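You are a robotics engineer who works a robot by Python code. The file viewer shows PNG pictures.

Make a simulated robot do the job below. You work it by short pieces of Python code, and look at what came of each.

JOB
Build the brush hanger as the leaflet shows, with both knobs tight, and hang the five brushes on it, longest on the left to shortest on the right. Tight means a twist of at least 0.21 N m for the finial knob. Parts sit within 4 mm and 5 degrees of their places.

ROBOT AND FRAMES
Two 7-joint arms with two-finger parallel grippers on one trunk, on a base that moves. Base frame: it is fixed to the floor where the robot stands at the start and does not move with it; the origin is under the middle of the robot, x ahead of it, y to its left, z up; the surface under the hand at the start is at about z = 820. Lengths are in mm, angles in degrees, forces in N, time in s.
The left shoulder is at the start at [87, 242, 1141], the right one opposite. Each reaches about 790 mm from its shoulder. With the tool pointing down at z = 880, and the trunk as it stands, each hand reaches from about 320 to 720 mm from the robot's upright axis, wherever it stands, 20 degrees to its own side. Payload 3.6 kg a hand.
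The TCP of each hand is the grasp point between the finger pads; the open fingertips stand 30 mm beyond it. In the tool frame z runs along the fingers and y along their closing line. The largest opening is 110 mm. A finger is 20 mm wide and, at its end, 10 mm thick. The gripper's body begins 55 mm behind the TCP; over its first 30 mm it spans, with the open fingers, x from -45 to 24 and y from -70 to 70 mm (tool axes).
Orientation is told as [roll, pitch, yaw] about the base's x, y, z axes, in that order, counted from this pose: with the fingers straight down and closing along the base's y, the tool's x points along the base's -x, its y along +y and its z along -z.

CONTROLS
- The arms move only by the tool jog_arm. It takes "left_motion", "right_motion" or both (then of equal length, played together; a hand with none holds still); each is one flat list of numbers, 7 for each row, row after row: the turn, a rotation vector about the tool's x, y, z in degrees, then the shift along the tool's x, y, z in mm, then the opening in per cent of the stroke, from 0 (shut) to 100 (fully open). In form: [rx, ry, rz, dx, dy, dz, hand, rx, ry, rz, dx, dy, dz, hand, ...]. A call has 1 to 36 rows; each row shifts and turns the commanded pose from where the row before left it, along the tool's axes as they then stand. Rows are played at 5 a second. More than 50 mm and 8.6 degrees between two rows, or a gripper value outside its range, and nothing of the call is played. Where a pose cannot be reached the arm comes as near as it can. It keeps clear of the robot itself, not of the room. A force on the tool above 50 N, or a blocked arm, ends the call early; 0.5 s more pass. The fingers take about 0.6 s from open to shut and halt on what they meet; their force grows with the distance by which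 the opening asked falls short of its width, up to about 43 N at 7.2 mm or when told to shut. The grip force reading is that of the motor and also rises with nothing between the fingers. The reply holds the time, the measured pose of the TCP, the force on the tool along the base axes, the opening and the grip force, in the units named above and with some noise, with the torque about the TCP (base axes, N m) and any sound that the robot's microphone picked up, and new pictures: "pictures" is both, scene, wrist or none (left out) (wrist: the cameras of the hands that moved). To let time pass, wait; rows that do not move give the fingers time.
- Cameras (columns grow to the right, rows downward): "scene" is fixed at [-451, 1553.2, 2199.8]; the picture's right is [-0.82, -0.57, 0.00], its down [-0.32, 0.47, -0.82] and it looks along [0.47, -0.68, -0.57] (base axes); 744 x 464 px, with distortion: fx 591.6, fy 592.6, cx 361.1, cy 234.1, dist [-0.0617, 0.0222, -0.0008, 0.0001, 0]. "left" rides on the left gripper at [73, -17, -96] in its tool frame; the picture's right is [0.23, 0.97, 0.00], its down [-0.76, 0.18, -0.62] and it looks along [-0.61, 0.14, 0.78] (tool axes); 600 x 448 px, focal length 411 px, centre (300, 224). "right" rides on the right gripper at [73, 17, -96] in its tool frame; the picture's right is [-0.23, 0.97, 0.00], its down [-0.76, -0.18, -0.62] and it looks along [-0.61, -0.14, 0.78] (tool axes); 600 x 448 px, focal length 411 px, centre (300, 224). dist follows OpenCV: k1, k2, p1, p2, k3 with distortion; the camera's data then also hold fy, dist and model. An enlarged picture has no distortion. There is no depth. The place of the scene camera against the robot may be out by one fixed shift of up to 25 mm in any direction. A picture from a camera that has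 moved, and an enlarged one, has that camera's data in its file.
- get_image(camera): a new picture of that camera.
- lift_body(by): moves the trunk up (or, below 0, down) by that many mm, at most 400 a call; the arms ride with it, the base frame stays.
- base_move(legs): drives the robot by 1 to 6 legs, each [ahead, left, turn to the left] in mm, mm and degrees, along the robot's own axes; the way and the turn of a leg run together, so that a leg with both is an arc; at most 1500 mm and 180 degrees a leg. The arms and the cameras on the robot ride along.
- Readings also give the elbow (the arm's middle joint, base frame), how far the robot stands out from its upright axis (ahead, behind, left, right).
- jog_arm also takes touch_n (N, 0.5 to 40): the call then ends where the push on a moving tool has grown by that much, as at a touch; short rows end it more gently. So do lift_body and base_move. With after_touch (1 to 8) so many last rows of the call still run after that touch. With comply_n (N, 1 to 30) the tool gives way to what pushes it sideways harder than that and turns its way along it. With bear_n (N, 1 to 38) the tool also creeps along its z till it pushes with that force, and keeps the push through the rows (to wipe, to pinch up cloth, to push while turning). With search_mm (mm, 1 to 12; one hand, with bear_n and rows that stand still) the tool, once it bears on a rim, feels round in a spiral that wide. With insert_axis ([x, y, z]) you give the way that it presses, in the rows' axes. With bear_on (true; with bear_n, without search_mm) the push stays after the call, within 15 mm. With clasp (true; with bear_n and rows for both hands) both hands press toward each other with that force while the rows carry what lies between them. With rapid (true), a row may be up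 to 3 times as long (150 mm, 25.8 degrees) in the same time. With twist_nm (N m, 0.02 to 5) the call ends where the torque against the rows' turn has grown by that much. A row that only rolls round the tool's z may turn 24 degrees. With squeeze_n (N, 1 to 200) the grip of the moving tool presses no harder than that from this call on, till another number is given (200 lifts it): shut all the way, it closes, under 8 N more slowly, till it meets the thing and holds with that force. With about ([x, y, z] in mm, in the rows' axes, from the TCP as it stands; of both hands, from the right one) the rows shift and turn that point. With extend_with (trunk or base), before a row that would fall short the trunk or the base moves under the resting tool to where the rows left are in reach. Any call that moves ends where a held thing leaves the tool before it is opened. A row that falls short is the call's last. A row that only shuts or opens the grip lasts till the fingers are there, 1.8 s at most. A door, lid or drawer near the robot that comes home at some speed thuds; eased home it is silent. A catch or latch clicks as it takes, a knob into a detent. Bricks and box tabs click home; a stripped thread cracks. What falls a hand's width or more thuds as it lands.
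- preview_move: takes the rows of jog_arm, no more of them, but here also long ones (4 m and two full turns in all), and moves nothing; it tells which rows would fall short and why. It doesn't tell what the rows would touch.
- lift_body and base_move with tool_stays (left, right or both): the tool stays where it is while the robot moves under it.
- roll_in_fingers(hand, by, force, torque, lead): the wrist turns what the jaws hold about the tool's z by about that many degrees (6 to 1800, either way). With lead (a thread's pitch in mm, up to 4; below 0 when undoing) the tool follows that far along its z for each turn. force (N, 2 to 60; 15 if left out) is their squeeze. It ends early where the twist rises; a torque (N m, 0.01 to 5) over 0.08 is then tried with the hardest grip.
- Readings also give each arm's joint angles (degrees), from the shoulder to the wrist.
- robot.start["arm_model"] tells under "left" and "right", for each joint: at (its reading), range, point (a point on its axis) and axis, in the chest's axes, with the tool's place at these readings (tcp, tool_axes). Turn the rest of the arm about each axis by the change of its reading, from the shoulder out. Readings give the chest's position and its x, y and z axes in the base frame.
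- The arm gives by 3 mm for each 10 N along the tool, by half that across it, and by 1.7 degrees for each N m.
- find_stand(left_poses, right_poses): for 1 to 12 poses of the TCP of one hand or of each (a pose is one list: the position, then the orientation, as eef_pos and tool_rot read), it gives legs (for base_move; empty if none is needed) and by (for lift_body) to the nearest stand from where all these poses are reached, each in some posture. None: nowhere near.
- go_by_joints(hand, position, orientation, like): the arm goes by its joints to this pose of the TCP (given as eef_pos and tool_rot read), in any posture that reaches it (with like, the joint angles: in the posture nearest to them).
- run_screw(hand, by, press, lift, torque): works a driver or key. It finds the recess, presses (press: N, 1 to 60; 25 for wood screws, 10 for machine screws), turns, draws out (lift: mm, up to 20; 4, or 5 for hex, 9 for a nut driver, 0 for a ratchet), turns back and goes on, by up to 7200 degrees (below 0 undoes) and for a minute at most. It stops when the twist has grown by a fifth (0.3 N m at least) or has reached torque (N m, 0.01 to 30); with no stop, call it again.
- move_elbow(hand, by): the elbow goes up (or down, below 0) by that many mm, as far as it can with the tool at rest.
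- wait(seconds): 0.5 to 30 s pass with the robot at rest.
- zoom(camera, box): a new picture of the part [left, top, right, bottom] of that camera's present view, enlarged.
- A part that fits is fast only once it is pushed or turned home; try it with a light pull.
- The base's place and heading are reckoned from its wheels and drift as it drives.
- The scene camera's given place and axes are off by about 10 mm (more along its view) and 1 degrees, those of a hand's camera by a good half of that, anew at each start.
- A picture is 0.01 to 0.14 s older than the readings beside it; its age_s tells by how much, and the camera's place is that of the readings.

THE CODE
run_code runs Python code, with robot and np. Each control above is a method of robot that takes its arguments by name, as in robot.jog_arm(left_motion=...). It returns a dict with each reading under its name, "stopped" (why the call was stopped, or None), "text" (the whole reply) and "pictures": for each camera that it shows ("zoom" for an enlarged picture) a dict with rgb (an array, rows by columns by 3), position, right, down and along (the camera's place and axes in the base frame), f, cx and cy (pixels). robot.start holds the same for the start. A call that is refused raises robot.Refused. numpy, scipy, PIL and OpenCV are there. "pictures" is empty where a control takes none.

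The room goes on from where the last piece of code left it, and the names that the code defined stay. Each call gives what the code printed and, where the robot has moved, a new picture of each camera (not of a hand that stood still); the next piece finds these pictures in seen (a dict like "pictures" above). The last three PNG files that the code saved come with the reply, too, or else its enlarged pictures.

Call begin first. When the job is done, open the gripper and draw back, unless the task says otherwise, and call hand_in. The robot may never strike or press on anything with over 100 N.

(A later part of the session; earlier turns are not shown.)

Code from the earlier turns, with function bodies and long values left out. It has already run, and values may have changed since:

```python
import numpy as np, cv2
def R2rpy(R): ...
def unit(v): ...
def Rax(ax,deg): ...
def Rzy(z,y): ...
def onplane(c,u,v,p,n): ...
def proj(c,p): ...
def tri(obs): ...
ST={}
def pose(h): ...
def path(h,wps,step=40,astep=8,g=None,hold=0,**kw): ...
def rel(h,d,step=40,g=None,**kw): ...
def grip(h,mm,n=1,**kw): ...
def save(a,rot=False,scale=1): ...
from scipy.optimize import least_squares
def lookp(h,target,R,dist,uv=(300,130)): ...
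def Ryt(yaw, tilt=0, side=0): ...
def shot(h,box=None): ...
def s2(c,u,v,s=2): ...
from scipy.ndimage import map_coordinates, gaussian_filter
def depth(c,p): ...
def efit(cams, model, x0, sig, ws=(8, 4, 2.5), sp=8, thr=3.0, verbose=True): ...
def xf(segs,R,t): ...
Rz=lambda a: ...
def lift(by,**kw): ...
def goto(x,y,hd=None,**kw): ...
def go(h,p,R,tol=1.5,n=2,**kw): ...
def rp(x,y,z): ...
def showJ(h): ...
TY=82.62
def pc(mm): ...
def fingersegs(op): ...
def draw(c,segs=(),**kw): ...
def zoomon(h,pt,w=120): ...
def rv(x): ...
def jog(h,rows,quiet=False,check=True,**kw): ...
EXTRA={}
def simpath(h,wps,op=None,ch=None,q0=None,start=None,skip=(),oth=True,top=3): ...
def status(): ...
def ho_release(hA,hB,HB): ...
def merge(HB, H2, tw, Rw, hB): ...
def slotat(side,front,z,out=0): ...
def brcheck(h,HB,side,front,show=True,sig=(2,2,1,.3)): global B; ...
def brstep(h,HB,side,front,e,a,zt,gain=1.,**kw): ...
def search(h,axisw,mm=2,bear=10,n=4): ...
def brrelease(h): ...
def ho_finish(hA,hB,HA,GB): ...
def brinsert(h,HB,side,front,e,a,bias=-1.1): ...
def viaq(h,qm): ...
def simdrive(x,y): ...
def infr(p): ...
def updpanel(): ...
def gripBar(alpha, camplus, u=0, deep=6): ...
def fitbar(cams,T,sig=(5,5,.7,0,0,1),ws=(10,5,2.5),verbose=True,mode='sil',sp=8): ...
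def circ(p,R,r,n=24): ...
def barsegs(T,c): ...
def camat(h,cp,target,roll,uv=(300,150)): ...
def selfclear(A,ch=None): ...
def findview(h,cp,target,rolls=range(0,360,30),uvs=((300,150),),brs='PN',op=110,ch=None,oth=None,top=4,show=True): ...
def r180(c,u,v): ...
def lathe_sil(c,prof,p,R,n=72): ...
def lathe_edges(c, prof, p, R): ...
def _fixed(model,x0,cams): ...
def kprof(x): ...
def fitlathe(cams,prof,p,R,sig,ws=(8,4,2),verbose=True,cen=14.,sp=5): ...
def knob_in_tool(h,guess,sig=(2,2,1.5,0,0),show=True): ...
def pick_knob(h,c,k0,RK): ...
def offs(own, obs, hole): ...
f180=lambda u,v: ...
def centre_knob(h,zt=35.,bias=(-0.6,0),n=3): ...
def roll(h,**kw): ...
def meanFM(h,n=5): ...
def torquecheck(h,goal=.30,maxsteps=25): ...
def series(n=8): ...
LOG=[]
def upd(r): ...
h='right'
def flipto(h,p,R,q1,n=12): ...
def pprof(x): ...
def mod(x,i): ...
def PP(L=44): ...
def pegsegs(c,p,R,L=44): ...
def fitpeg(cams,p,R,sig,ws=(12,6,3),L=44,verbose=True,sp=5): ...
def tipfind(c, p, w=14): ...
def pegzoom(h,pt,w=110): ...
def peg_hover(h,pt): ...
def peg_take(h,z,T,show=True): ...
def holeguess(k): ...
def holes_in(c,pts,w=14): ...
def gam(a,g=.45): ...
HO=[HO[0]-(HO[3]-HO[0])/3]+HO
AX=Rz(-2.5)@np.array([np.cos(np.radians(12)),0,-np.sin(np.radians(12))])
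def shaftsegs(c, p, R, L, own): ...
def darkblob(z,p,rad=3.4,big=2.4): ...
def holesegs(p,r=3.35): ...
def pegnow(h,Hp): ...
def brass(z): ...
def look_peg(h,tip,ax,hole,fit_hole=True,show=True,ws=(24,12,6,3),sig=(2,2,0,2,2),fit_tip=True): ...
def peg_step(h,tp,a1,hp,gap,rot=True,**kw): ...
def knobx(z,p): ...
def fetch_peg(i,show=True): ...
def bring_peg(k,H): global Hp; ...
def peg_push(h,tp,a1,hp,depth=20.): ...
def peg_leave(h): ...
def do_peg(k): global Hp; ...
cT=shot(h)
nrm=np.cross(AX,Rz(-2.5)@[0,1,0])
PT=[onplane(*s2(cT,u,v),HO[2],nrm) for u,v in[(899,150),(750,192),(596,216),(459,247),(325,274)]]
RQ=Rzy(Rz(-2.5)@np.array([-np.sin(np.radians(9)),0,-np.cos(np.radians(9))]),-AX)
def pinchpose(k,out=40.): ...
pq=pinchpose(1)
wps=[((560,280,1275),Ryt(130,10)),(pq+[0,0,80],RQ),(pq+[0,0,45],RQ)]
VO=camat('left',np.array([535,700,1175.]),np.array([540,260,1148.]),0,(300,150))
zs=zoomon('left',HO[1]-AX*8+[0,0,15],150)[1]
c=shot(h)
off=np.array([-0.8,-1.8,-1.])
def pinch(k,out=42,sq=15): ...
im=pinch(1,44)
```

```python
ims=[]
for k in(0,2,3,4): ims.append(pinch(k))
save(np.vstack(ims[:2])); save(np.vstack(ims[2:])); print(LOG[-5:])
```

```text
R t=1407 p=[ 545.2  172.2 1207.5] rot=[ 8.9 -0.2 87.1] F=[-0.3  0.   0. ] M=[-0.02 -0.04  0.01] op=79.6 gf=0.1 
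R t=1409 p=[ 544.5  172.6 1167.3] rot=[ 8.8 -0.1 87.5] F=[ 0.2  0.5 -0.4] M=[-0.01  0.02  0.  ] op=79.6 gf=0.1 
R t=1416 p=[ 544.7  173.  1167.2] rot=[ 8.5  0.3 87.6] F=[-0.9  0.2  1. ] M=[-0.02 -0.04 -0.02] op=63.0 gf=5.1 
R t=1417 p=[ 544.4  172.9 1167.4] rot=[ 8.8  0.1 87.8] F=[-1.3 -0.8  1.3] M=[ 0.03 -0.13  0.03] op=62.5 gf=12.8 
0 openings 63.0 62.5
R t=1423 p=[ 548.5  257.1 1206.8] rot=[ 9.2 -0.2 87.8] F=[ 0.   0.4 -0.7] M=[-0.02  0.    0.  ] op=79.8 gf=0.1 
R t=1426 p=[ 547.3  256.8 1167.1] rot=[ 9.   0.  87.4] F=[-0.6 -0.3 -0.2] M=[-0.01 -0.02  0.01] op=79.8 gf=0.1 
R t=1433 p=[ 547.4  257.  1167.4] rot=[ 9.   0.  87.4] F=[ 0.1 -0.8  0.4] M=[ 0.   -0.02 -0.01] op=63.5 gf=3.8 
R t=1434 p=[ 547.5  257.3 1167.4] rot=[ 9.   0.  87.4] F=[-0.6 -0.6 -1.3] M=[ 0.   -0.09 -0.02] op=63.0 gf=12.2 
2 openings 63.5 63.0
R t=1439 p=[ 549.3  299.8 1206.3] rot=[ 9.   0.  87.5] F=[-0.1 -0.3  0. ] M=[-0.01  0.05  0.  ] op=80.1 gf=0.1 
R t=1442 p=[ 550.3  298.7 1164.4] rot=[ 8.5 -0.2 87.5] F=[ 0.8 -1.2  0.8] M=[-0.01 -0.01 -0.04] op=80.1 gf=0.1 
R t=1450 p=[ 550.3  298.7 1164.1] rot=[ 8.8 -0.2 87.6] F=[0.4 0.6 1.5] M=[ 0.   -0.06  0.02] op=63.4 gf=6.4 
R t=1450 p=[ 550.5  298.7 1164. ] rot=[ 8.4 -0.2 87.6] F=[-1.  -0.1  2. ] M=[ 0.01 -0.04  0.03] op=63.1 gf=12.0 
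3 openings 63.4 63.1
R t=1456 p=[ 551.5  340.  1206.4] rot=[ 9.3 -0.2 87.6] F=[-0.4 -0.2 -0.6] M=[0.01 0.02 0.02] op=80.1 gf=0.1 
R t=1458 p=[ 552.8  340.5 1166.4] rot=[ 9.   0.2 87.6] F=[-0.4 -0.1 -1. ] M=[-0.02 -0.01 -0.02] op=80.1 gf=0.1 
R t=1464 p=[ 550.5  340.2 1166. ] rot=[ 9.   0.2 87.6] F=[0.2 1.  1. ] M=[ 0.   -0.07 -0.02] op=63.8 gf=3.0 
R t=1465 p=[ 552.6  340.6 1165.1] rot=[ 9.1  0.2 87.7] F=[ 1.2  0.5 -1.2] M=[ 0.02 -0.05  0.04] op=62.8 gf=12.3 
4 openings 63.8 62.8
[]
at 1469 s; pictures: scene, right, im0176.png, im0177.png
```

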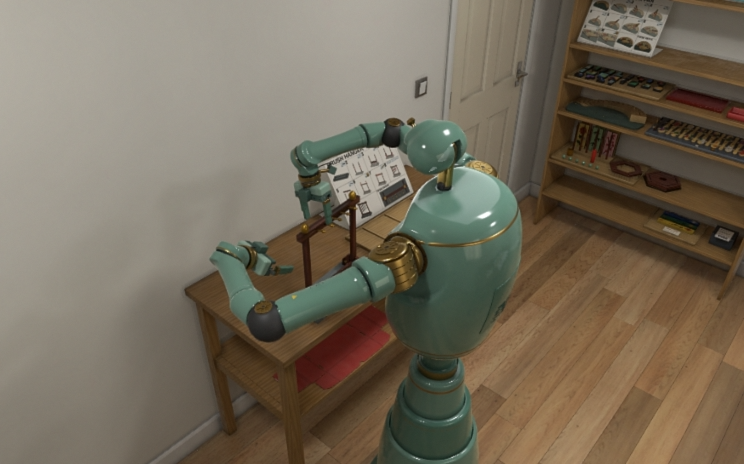

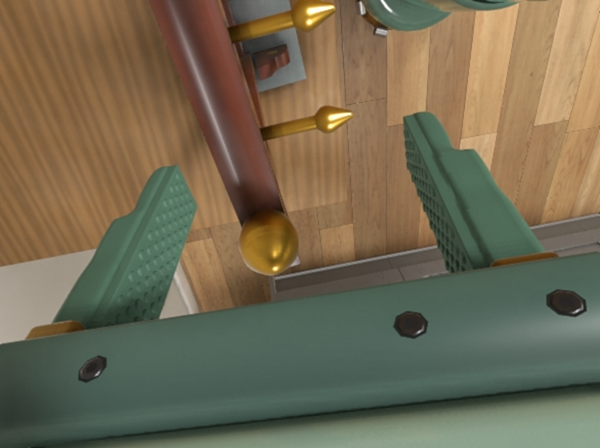

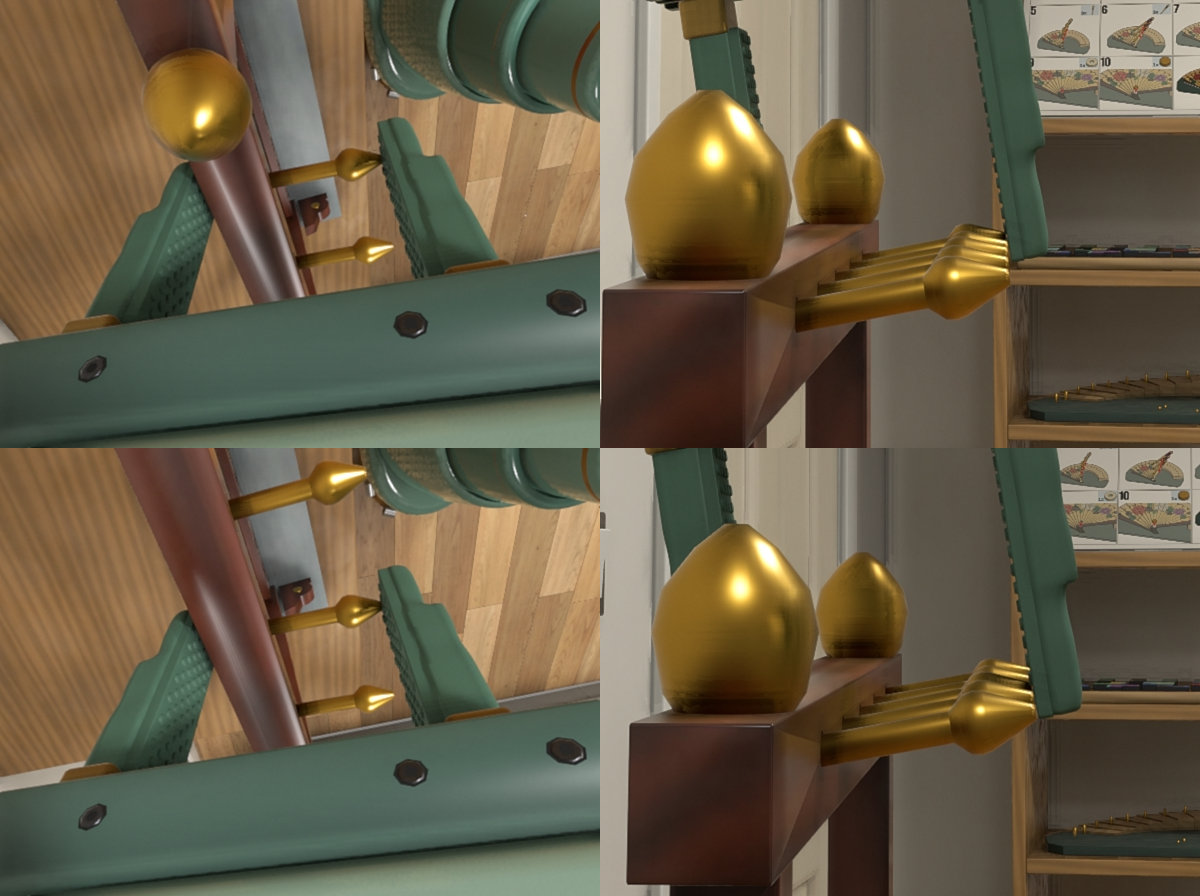

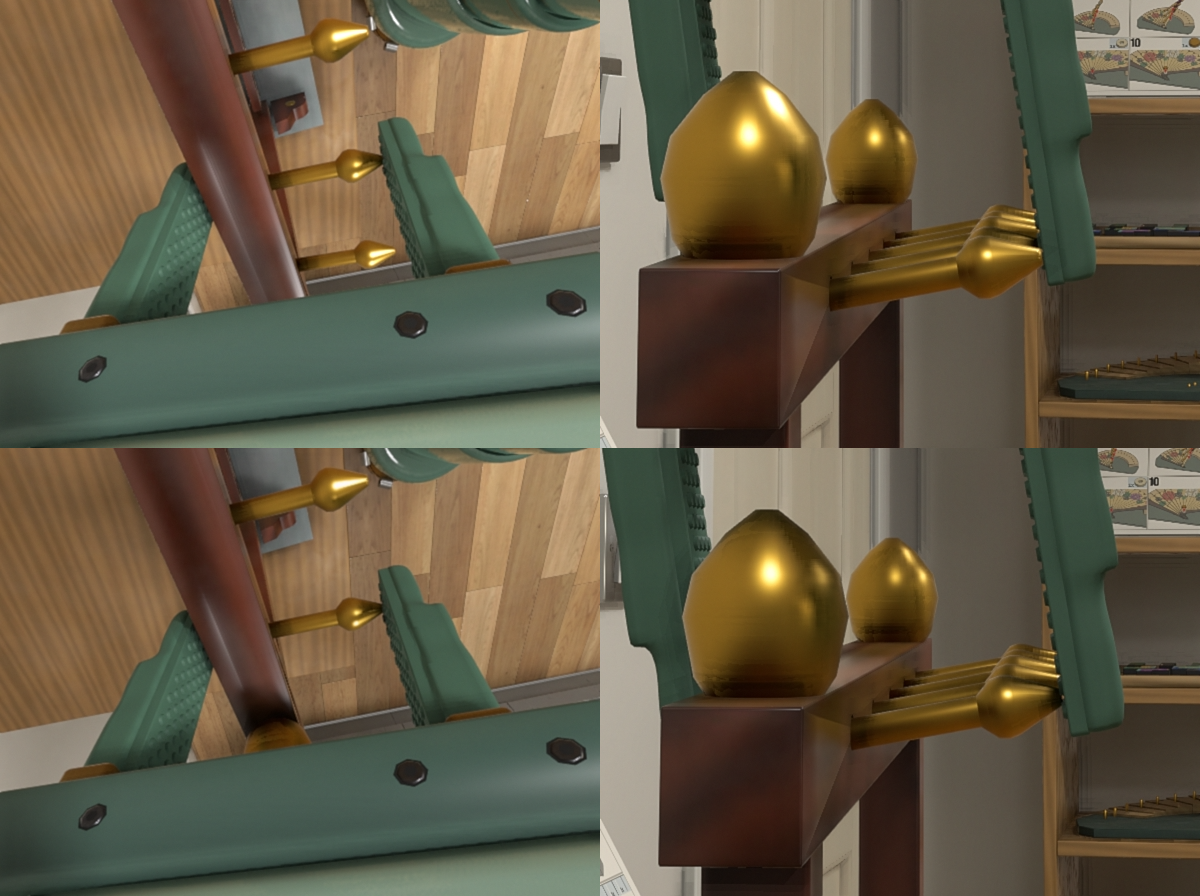

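```python
HO=[p+off*[1,1,0] for p in HO]
wps=[(pose(h)[0]+[0,0,50],RQ),(rp(450,-200,1260),Ryt(100,0)),(rp(420,-280,1150),Ryt(100,0))]
wps=[(pose(h)[0]+[0,0,50],RQ),(rp(430,-200,1270),Ryt(100,0))]; simpath(h,wps); path(h,wps,quiet=True)
path('left',[camat('left',rp(380,500,1200),rp(420,100,1100),0,(300,150))],quiet=True)
if simdrive(-60,370)>30: goto(-60,370)
if simdrive(-60,-260)>60: goto(-60,-260,0)
if simdrive(20,-260)>60: goto(20,-260,0)
Rv=Ryt(172.6,25); pv=lookp(h,np.array([545,-490,845.]),Rv,330,(300,150)); print(pv)
wps=[(pv,Rv)]; simpath(h,wps,op=110); path(h,wps,g=100,hold=2); status()
cB1=shot(h); save(cB1,scale=2)
```

```text
sim right err 0.000 margin 12 q [ 113.   44.  -97.  105.  145. -115.   -1.] [(26, 'fing', 'knobL'), (45, 'fing', 'postL'), (47, 'fing', 'bar')]
simdrive [(60, 'right', 'fing', 'knobR'), (78, 'right', 'fing', 'postR'), (87, 'right', 'fing', 'pegrow')]
drive [-62.2, 367.2, 0.3] None t 1474.4
simdrive [(113, 'left', 'fing', 'pegrow'), (124, 'right', 'fing', 'pegrow'), (130, 'left', 'body', 'pegrow')]
drive [-59.2, -252.6, 0.0] None t 1478.6
simdrive [(64, 'left', 'fing', 'knobR'), (69, 'left', 'fing', 'pegrow'), (71, 'left', 'fing', 'bar')]
drive [19.6, -261.8, -0.2] None t 1480.0
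[ 532.46 -506.96 1054.89]
sim right err 0.000 margin 25 q [ 68.  48. -79. 104.  76. -89. -88.] [(203, 'fing', 'table'), (213, 'fing', 'leaflet'), (253, 'cam', 'leaflet')]
R t=1483 p=[ 530.  -507.5 1056.6] rot=[  0.3  25.1 172.8] F=[-0.4  0.1  0.4] M=[ 0.01 -0.04  0.01] op=109.9 gf=0.1 
L t=1483 p=[ 412.1  116.  1190.9] rot=[  14.2  -46.4 -103.9] F=[1.3 0.1 0.4] M=[-0.03  0.    0.02] op=110.0 gf=0.0 
   J left [ 73.7  84.7 -74.8  97.2 -71.2  88.9  60.4] elbow [113.1, 293.5, 1334.0]
   clear [(64, 'fing', 'knobR'), (70, 'fing', 'pegrow'), (71, 'fing', 'bar')]
R t=1483 p=[ 530.  -507.5 1056.6] rot=[  0.3  25.1 172.8] F=[-0.4  0.1  0.4] M=[ 0.01 -0.04  0.01] op=109.9 gf=0.1 
   J right [ 74.5  48.7 -88.4 104.2  76.4 -84.9 -86.2] elbow [272.0, -719.7, 1282.4]
   clear [(205, 'fing', 'table'), (216, 'fing', 'leaflet'), (256, 'cam', 'leaflet')]
   arms [(363, 'upper', 'upper'), (517, 'fing', 'body')] robot [19.4, -261.8, -0.2] [34.0, -260.9, 1347.9]
at 1483 s; pictures: scene, right, left, im0178.png
```

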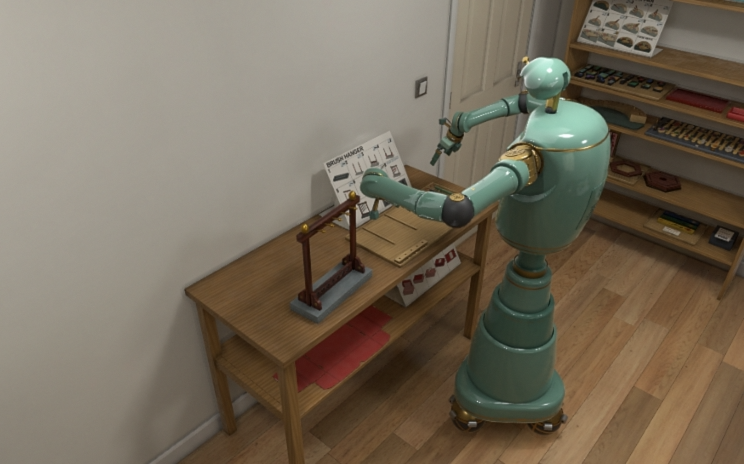

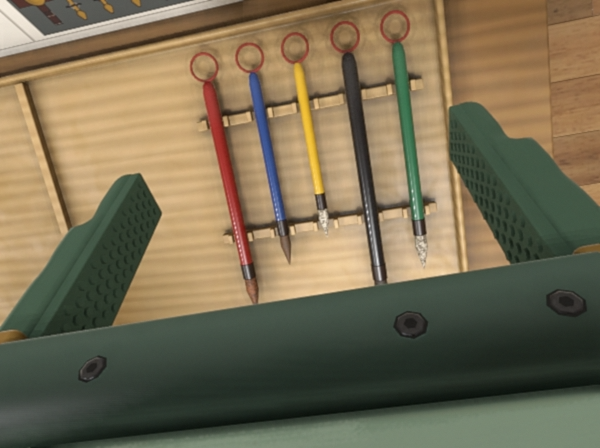

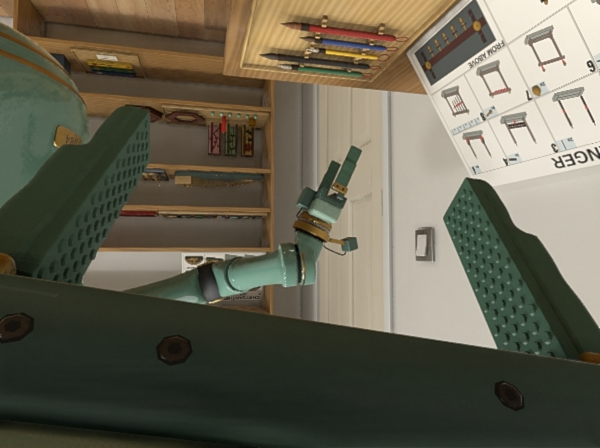

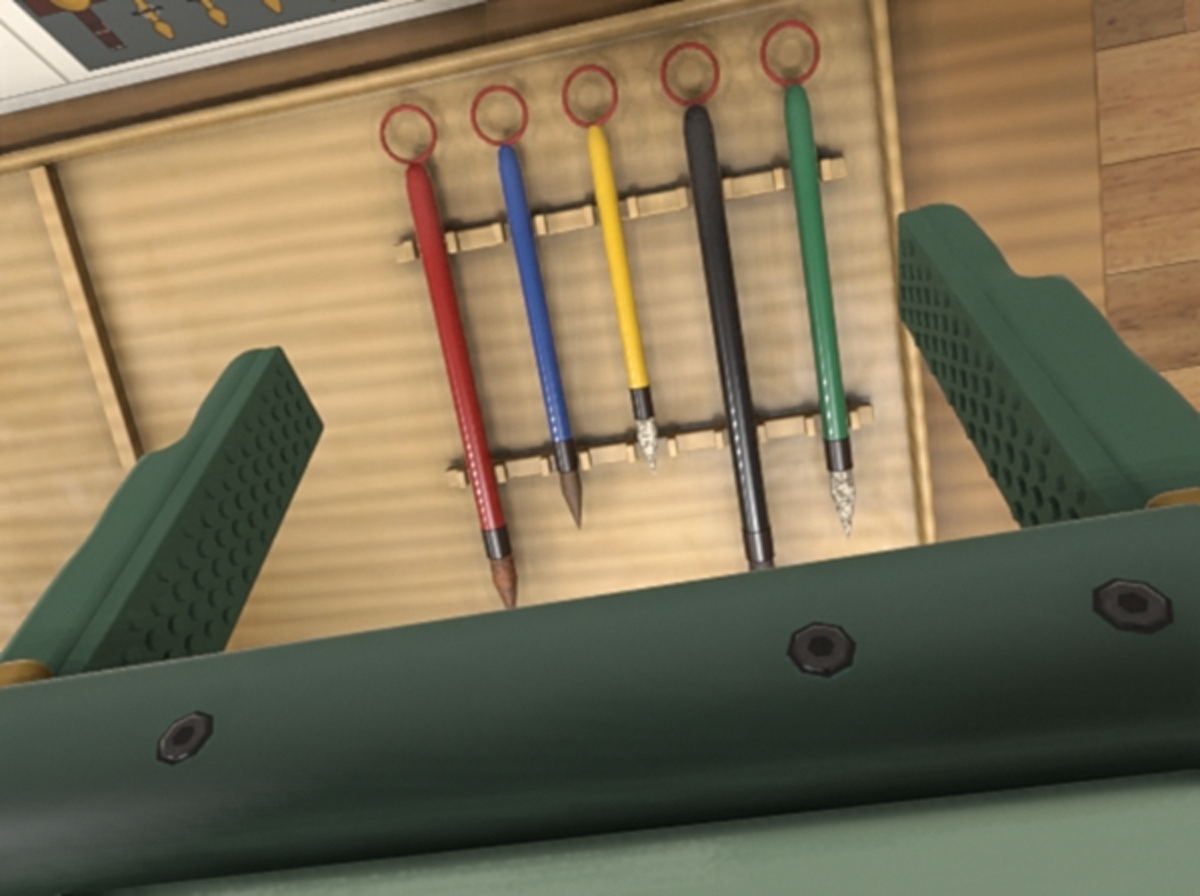

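```python
zB1=shot(h,[180,0,430,187]); zLs=shot('left',[250,0,420,127])
path(h,[(pv+[-70,0,-10],Rv)],hold=2,quiet=True); cB2=shot(h); zB2=shot(h,[170,60,470,284])
Rv3=Ryt(130,10,0); pv3=lookp(h,np.array([560,-490,845.]),Rv3,300,(300,140)); simpath(h,[(pv3,Rv3)],op=110); path(h,[(pv3,Rv3)],hold=2,quiet=True); cB3=shot(h)
save(zB2,scale=2); save(cB3,scale=2); save(zLs,rot=True,scale=2)
```

```text
sim right err 0.000 margin 31 q [  70.   34.  -78.   75.   94. -102.  -58.] [(134, 'fing', 'leaflet'), (171, 'body', 'leaflet'), (173, 'fing', 'table')]
at 1486 s; pictures: scene, right, im0179.png, im0180.png, im0181.png
```

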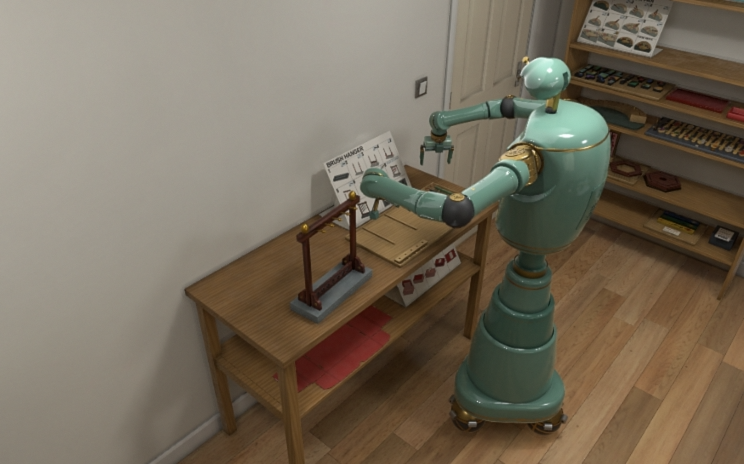

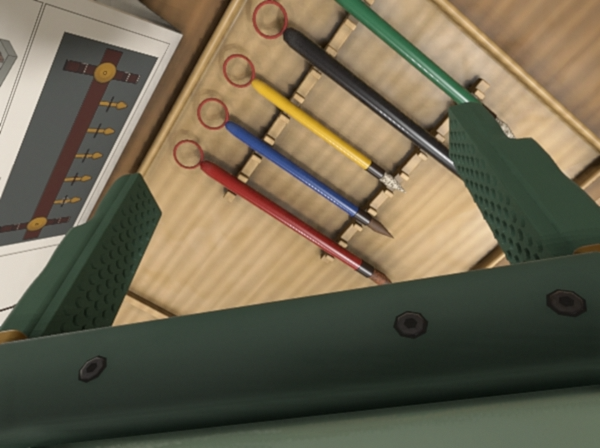

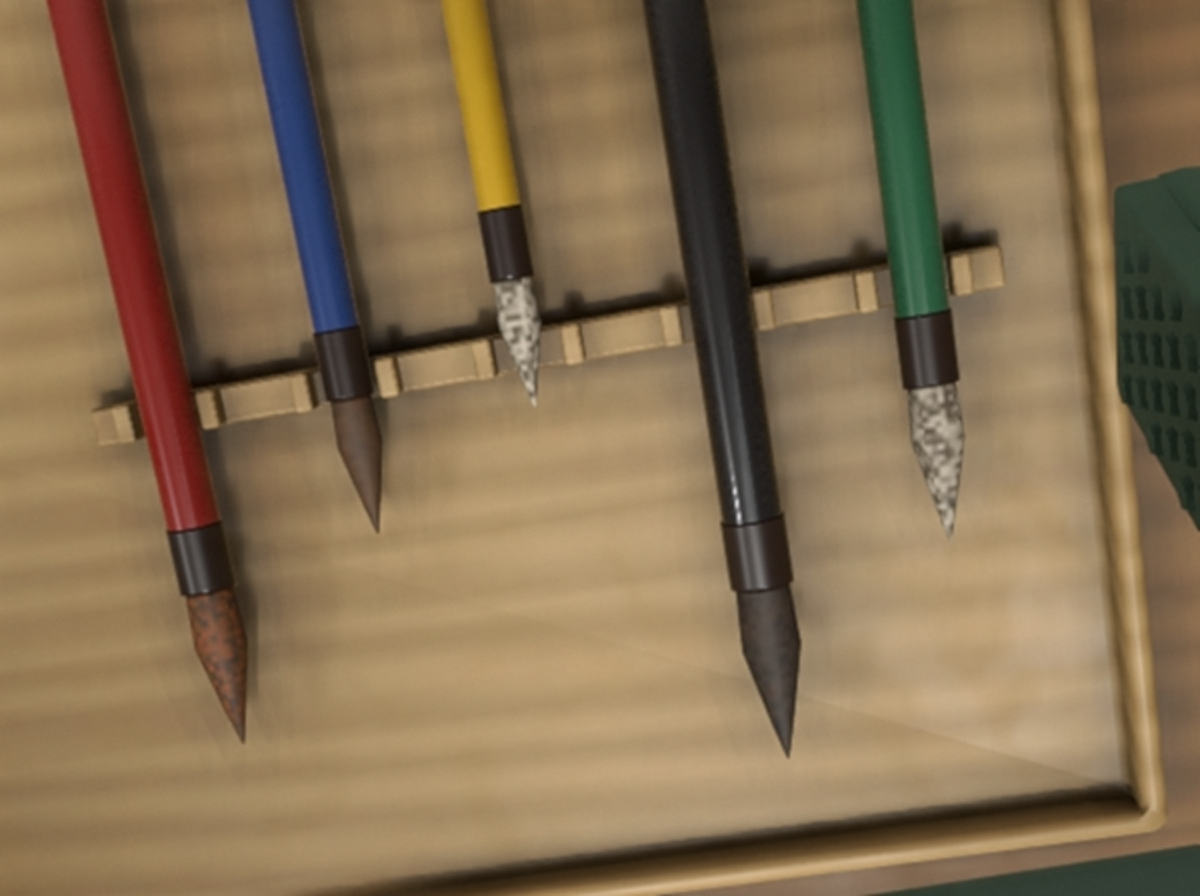

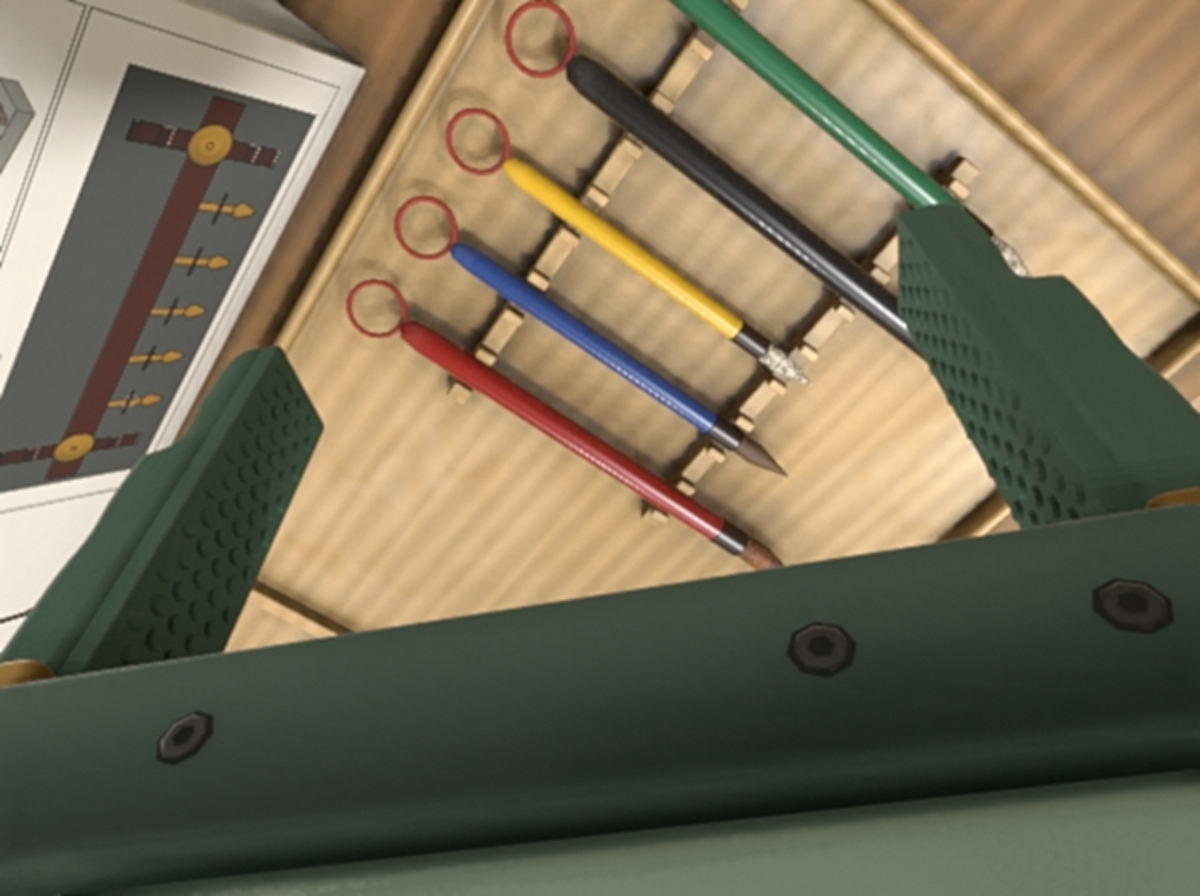

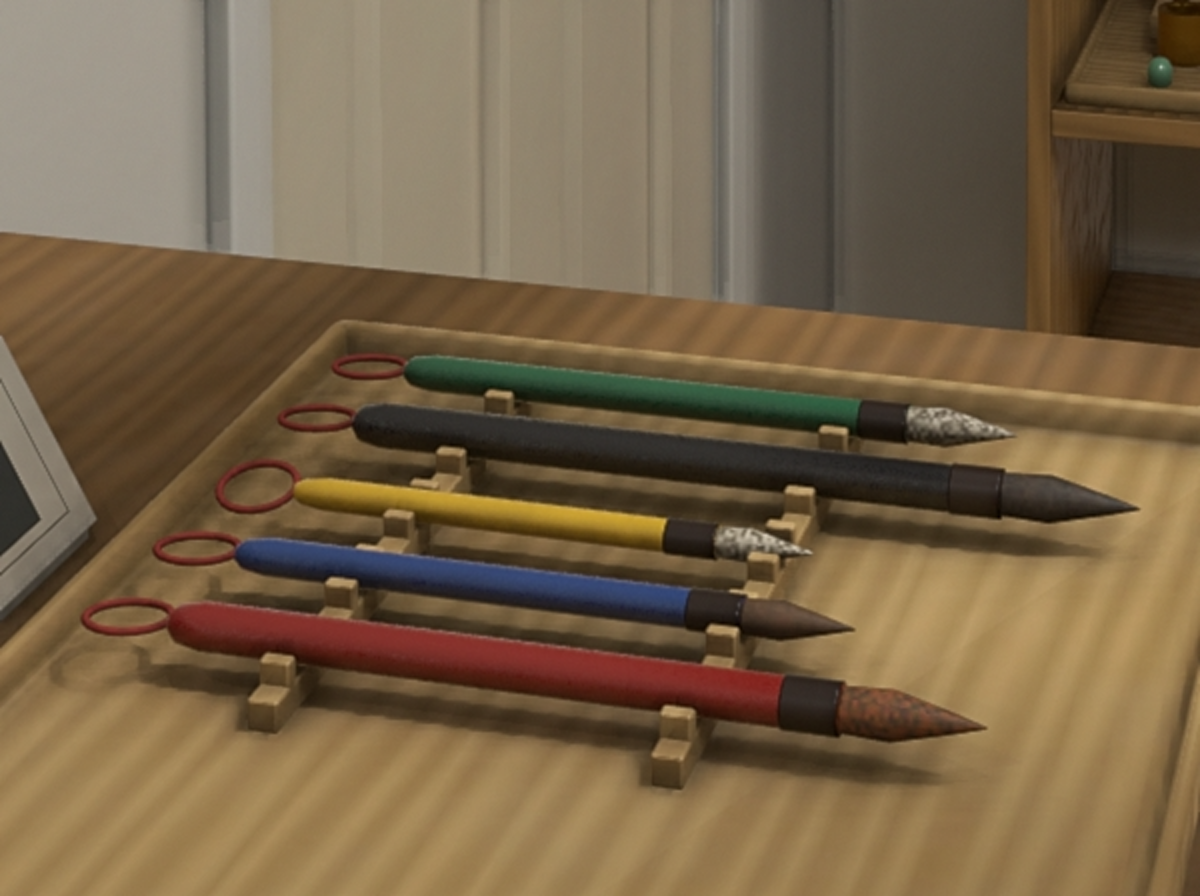

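```python
names=['red','blue','yellow','black','green']
def rr2(c,u,v): return (c,599-(u+.5)/2+.5,447-(v+.5)/2+.5)
RC=[tri([s2(cB1,*a),rr2(zLs,*b)]) for a,b in zip([(408,134),(499,115),(589,96),(690,74),(790,52)],[(127,616),(196,548),(258,486),(318,417),(370,366)])]
TP=[tri([s2(zB2,*a),rr2(zLs,*b)]) for a,b in zip([(244,744),(378,534),(535,408),(789,759),(950,539)],[(988,729),(856,629),(814,553),(1140,509),(1017,436)])]
BR={}
def ringsegs(c,p,R,r,n=20,a0=25):
    # ring in the brush frame's x-y plane, centre p; x points from the tip to the ring
    aa=np.radians(np.linspace(-180+a0,180-a0,n+1)); P=[p+R@[r*np.cos(a),r*np.sin(a),0] for a in aa]; return [(P[i],P[i+1]) for i in range(n)]
def cylsegs(c,p,R,r,x0,x1):
    Rl=np.c_[R[:,1],R[:,2],R[:,0]]; return lathe_edges(c,[(r,x0),(r,x1)],p,Rl)[:2]
def redridge(c):
    a=cv2.GaussianBlur(c['rgb'].astype(np.float32),(0,0),.7)+4; return np.clip(1-(a[...,1]+a[...,2])/2/a[...,0]-.3,0,1)
def ringpts(c,p,R,r,w,n=36,a0=30):
    g=c.setdefault('_rr',redridge(c)); out=[]; cen=proj(c,p)
    for a in np.radians(np.linspace(-180+a0,180-a0,n)):
        f=lambda a:proj(c,p+R@[r*np.cos(a),r*np.sin(a),0]); q=f(a); t=unit(f(a+.02)-f(a-.02)); nn=np.array([-t[1],t[0]])
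        if not(3<q[0]<596 and 3<q[1]<444): continue
        ww=min(w,.8*abs((q-cen)@nn)+1.5); o=np.arange(-ww,ww+.01,.5); xy=q+o[:,None]*nn; v=map_coordinates(g,[xy[:,1],xy[:,0]],order=1,mode='nearest')
        i=np.argmax(v); lo=np.percentile(v,15)
        if v[i]-lo<.1: continue
        m=v>(v[i]+lo)/2; i0=i; i1=i
        while i0>0 and m[i0-1]: i0-=1
        while i1<len(o)-1 and m[i1+1]: i1+=1
        if i0==0 or i1==len(o)-1: continue
        out.append((a,*(q+nn*np.average(o[i0:i1+1],weights=v[i0:i1+1]-lo))))
    return np.array(out).reshape(-1,3)
def fitring(cams,p,R,r,sig,wmm=(4,2.5,1.8),verbose=True):
    x=np.zeros(7); sig=np.array(sig,float); fr=sig>0
    ps=lambda x:(p+R@x[:3],R@rv(x[3:6]),r+x[6])
    for w in wmm:
        E=[ringpts(c,*ps(x),w*c['f']/depth(c,p)) for c in cams]
        def res(y):
            xx=np.zeros(7); xx[fr]=y; pp,RR,rr=ps(xx); o=[]
            for c,e in zip(cams,E):
                if len(e)==0: continue
                f=lambda a:proj(c,pp+np.c_[rr*np.cos(a),rr*np.sin(a),0*a]@RR.T); q=f(e[:,0]); t=f(e[:,0]+.02)-f(e[:,0]-.02); t/=np.linalg.norm(t,axis=1)[:,None]
                o.append(((e[:,1]-q[:,0])*-t[:,1]+(e[:,2]-q[:,1])*t[:,0])*depth(c,p)/c['f']/.25)
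            o=np.concatenate(o) if o else np.zeros(0); return np.r_[np.sign(o)*np.sqrt(np.log1p(o**2)),y/sig[fr]]
        x[fr]=least_squares(res,x[fr]).x
    fitring.n=[len(e) for e in E]; fitring.med=np.median(np.abs(res(x[fr])))*.25
    if verbose: print('  ring',x,fitring.n,'%.2f'%fitring.med)
    return ps(x)
ov=draw(zB1,scale=2); ov2=draw(zLs,scale=2)
for n,rc,tp_ in zip(names,RC,TP):
    ax=unit(rc[0]-tp_[0]); R=Rzy([0,0,1]-ax*ax[2],np.cross([0,0,1],ax)); L=np.linalg.norm(rc[0]-tp_[0])
    if n=='yellow': R=R@Rax([1,0,0],-15)
    p,R,r=fitring([zB1,zLs],rc[0],R,10.3,(1,1,1,10,0,0,1))
    x=efit([zB1],lambda x,i:cylsegs(zB1,p+R@[0,x[1],0],R,x[0],-95,-20),[4.5,0],[1,1],(5,3),verbose=False)
    BR[n]=dict(p=p,R=R,r=r,L=L,rad=x[0]); print(n,p,'ring r %.1f'%r,'whole length %.0f'%(L+r+1),'dia %.1f'%(2*x[0]),'off %.1f'%x[1],'normal',R[:,2],'axis',ax,rc[1],tp_[1])
    ov=draw(zB1,ringsegs(zB1,p,R,r)+cylsegs(zB1,p,R,x[0],-95,-20),im=ov); ov2=draw(zLs,ringsegs(zLs,p,R,r),im=ov2)
save(ov); save(ov2,rot=True)
```

```text
ring [-0.8  -0.15  0.    9.22  0.    0.    0.11] [36, 26] 0.08
red [ 628.91 -440.32  838.02] ring r 10.4 whole length 227 dia 10.5 off 0.3 normal [-0.03 -0.16  0.99] axis [ 0.99 -0.15  0.  ] [0.7 0.7] [0.79 0.79]
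  ring [-0.81 -0.19 -0.05  9.11  0.    0.    0.11] [36, 26] 0.08
blue [ 623.11 -477.75  836.97] ring r 10.4 whole length 187 dia 8.6 off 0.3 normal [-0.02 -0.16  0.99] axis [ 0.99 -0.15  0.  ] [0.7 0.7] [0.75 0.75]
  ring [-0.52 -0.22 -0.02  5.61  0.    0.    0.1 ] [36, 23] 0.06
yellow [ 617.56 -513.96  836.78] ring r 10.4 whole length 167 dia 7.9 off 0.1 normal [0.02 0.16 0.99] axis [ 0.99 -0.15  0.  ] [0.53 0.53] [0.67 0.67]
  ring [-0.47 -0.05 -0.16  8.84  0.    0.    0.11] [36, 29] 0.04
black [ 611.39 -553.02  838.51] ring r 10.4 whole length 246 dia 11.7 off 0.1 normal [-0.02 -0.15  0.99] axis [ 0.99 -0.15  0.  ] [0.59 0.59] [0.92 0.92]
  ring [-0.73 -0.04 -0.18  9.03  0.    0.    0.13] [36, 30] 0.07
green [ 605.55 -590.64  837.44] ring r 10.4 whole length 207 dia 9.0 off 0.0 normal [-0.03 -0.15  0.99] axis [ 0.99 -0.15  0.  ] [0.45 0.45] [0.61 0.61]
at 1486 s; pictures: im0182.png, im0183.png
```

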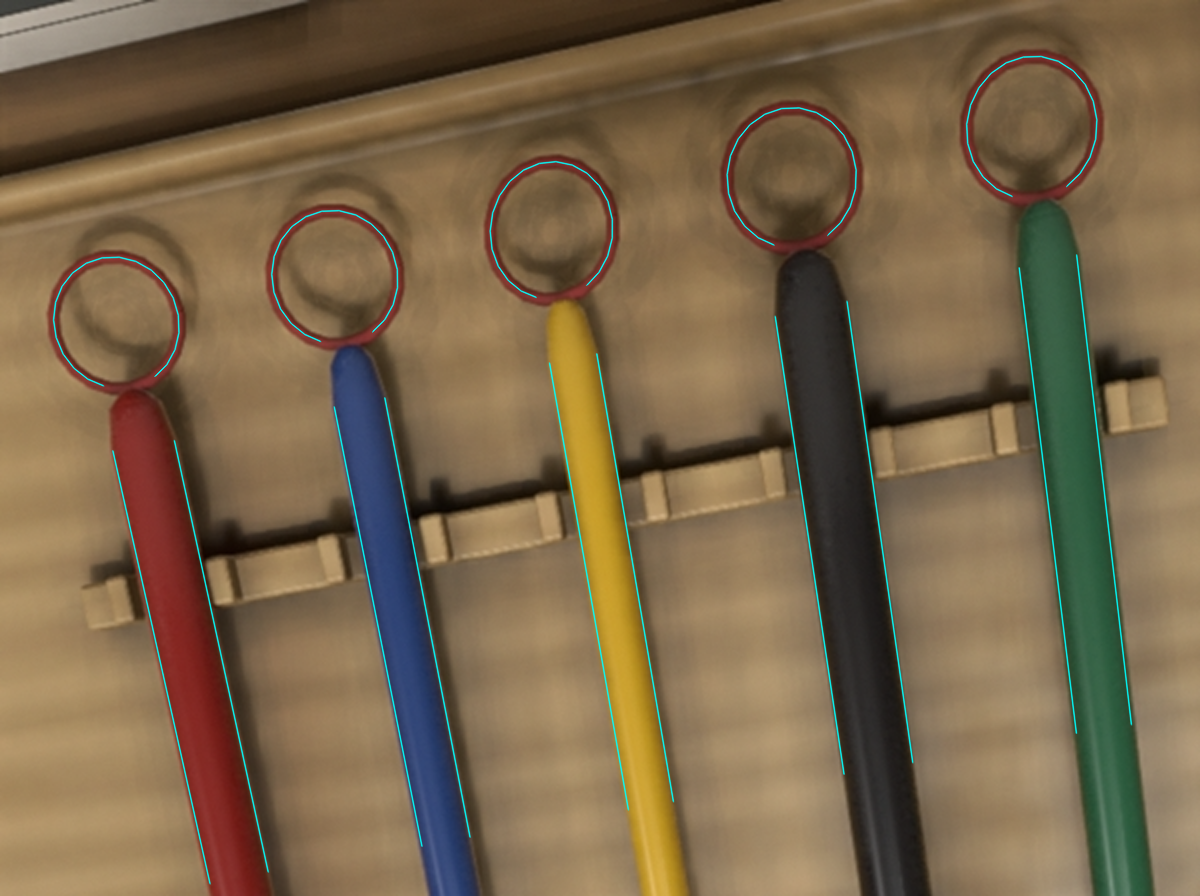

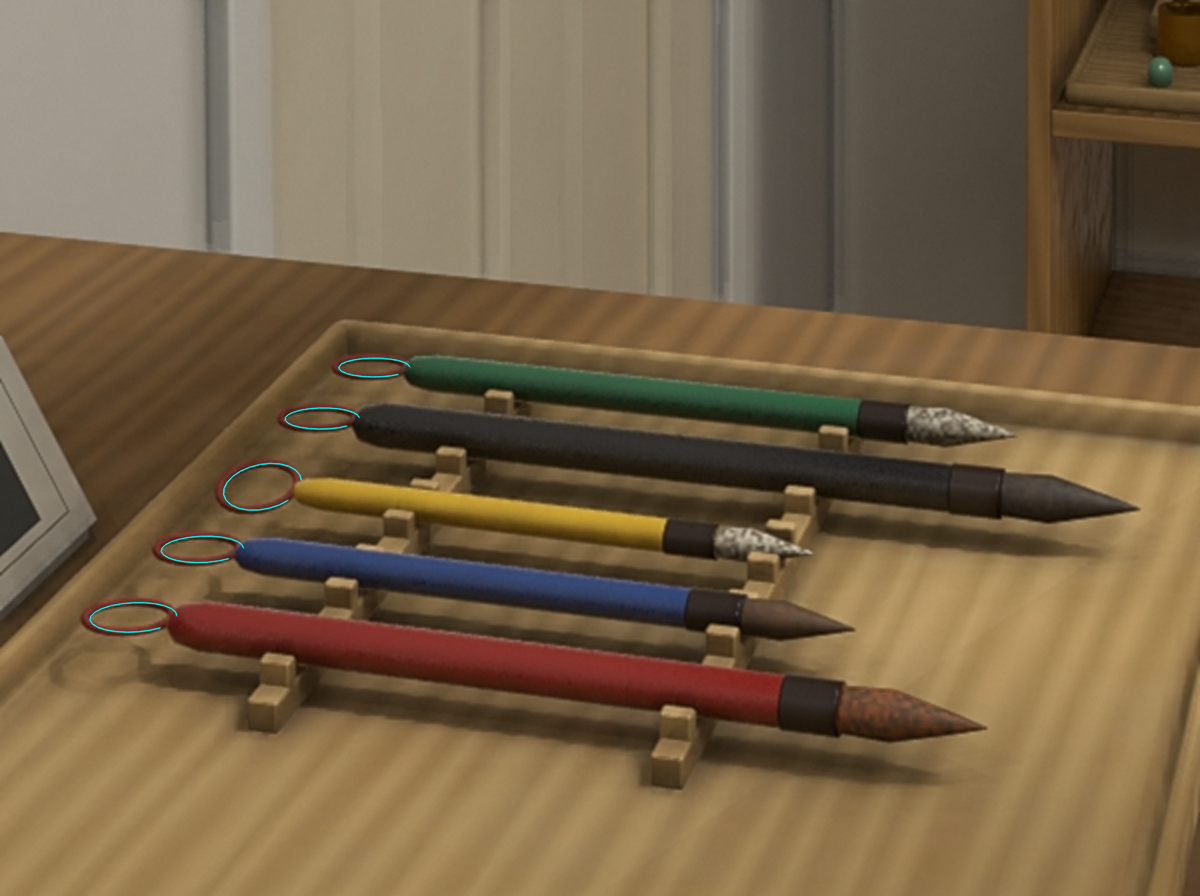

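```python
zl=shot(h,[10,20,150,240-20]) if False else shot(h,[0,70,180,204])
# rectify the leaflet about its plane
nL=Rz(TY)@Rax([1,0,0],28)@[0,1,0]; pL=np.array([715-8,-289-5,820.]); ex=-(Rz(TY)@[1,0,0]); ey=Rz(TY)@Rax([1,0,0],28)@[0,0,1]
c0=onplane(zl,230,250,pL,nL); s=12; g=np.stack(np.meshgrid(np.arange(-500,500)/s,np.arange(300,-300,-1)/s),-1); P=c0+g[...,:1]*ex+g[...,1:]*ey; uv=proj(zl,P).astype(np.float32)
save(cv2.remap(zl['rgb'],uv[...,0],uv[...,1],cv2.INTER_CUBIC))
```

```text
at 1486 s; pictures: im0184.png
```

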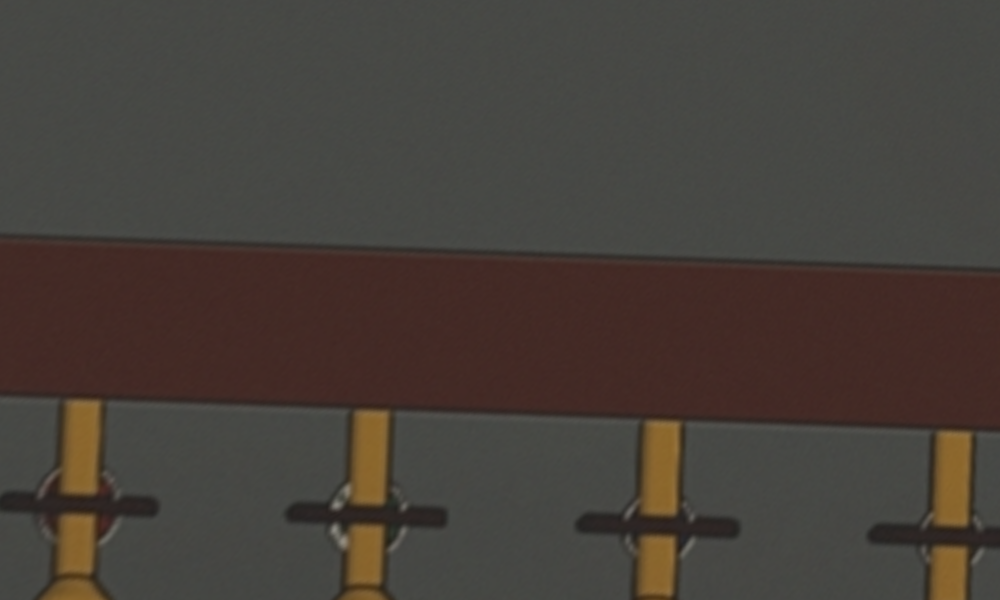

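```python
DG=29.
def brushgrip(b,depth=9.5):
    ax=unit(b['R'][:,0]*[1,1,0]); R=np.c_[ax,np.cross([0,0,-1],ax),[0,0,-1]]
    return b['p']-ax*DG+[0,0,30-depth],R
def brush_look(h,b,sig=(3,3,.4,3,0,0,0),wmm=(5,3,1.8),w=170):
    c=shot(h); u,v=proj(c,b['p']-b['R'][:,0]*14); v=max(v,w*.374); z=shot(h,[u-w/2,v-w*.373,u+w/2,v+w*.373])
    p,R,r=fitring([z],b['p'],b['R'],b['r'],sig,wmm); return z,dict(b,p=p,R=R)
def brush_hover(h,n):
    b=BR[n]; pg,Rg=brushgrip(b); wps=[(pg+[0,0,110],Rg),(pg+[0,0,40],Rg)]
    simpath(h,wps+[(pg,Rg)],op=24,skip=(('fing','table'),)); path(h,wps,g=pc(2*b['rad']+13),hold=2,quiet=True)
    z,b=brush_look(h,b); BR[n]=b; pg,Rg=brushgrip(b)
    save(draw(z,ringsegs(z,b['p'],b['R'],b['r'])+cylsegs(z,b['p'],b['R'],b['rad'],-60,-20)+xf(fingersegs(2*b['rad']+13),Rg,pg),scale=1.5)); return z
if simdrive(-10,-262)>50: goto(-10,-262)
z=brush_hover(h,'black'); showJ(h)
```

```text
simdrive [(64, 'left', 'fing', 'knobR'), (70, 'left', 'fing', 'pegrow'), (72, 'left', 'fing', 'bar')]
drive [-11.7, -258.5, -0.3] None t 1487.0
sim right err 0.137 margin 4 q [  62.    6.  -31.    6.   50.  -74. -153.] [(84, 'body', 'table'), (86, 'cam', 'leaflet'), (93, 'fing', 'leaflet')]
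Traceback (most recent call last):
  File "code211", line 14, in <module>
    z=brush_hover(h,'black'); showJ(h)
  File "code211", line 10, in brush_hover
    simpath(h,wps+[(pg,Rg)],op=24,skip=(('fing','table'),)); path(h,wps,g=pc(2*b['rad']+13),hold=2,quiet=True)
                                                             ~~~~^^^^^^^^^^^^^^^^^^^^^^^^^^^^^^^^^^^^^^^^^^^^^
Short: right hand would fall short: row 8 (row 8: the arm is stretched; short by 30.0 mm and 0.0 degrees; the last pose is in reach with the trunk moved by -150.0 mm; with extend_with the robot looks for a place from which the rows are in reach)
at 1487 s; pictures: scene, right, left
```

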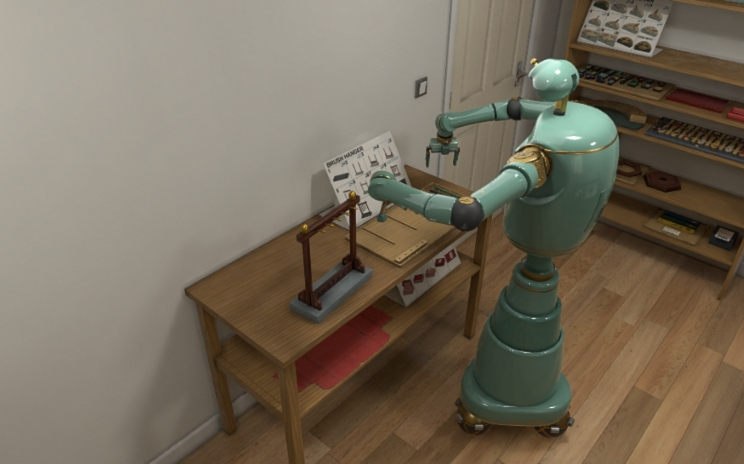

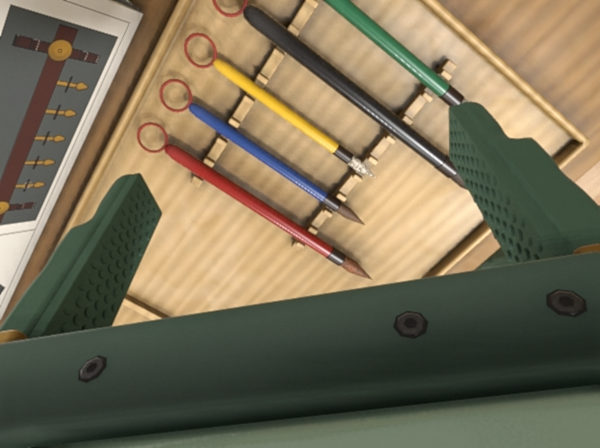

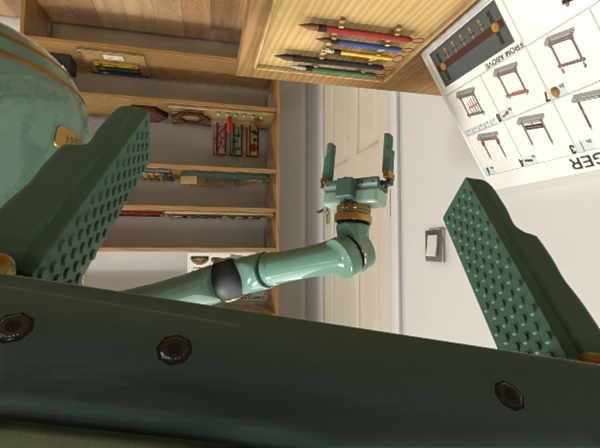

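```python
rel(h,[-30,0,80],quiet=True); lift(-110); status()
z=brush_hover(h,'black'); showJ(h)
```

```text
lift -110 None [  27.1 -259.3 1242. ] bow 5.9 [-352.0, 411.0] [ 381.4  116.2 1083.2] [ 509.4 -522.5  992.8] [581.0, 314.0, 613.0, 510.0]
L t=1490 p=[ 381.4  116.2 1083.2] rot=[  14.4  -46.2 -104.2] F=[0.1 0.1 0.6] M=[0.01 0.   0.  ] op=110.0 gf=0.1 
   J left [ 45.1  88.5 -43.1 101.9 -70.7  87.9  60.9] elbow [81.5, 292.2, 1230.7]
   clear [(60, 'body', 'pegrow'), (66, 'fing', 'pegrow'), (92, 'wrist', 'pegrow')]
R t=1490 p=[ 509.4 -522.5  992.8] rot=[  0.    9.9 129.6] F=[ 0.1 -0.1 -0.1] M=[ 0.02 -0.01 -0.02] op=109.9 gf=0.0 
   J right [  82.8   44.6  -81.9   95.7  107.2 -111.6  -43.1] elbow [281.5, -698.5, 1184.9]
   clear [(142, 'fing', 'table'), (170, 'fing', 'leaflet'), (207, 'body', 'leaflet')]
   arms [(363, 'upper', 'upper'), (530, 'fing', 'body')] robot [-11.7, -258.4, -0.3] [27.1, -259.3, 1242.0]
sim right err 0.000 margin 46 q [  66.   25.  -62.   48.   91.  -98. -123.] [(84, 'body', 'table'), (86, 'cam', 'leaflet'), (93, 'fing', 'leaflet')]
  ring [-0.01  0.24  0.31  0.05  0.    0.    0.  ] [31] 0.06
   J right [  71.9   29.9  -70.6   55.2  100.4 -101.  -117.3] elbow [307.4, -633.8, 1133.5]
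at 1493 s; pictures: scene, right, left, im0185.png
```

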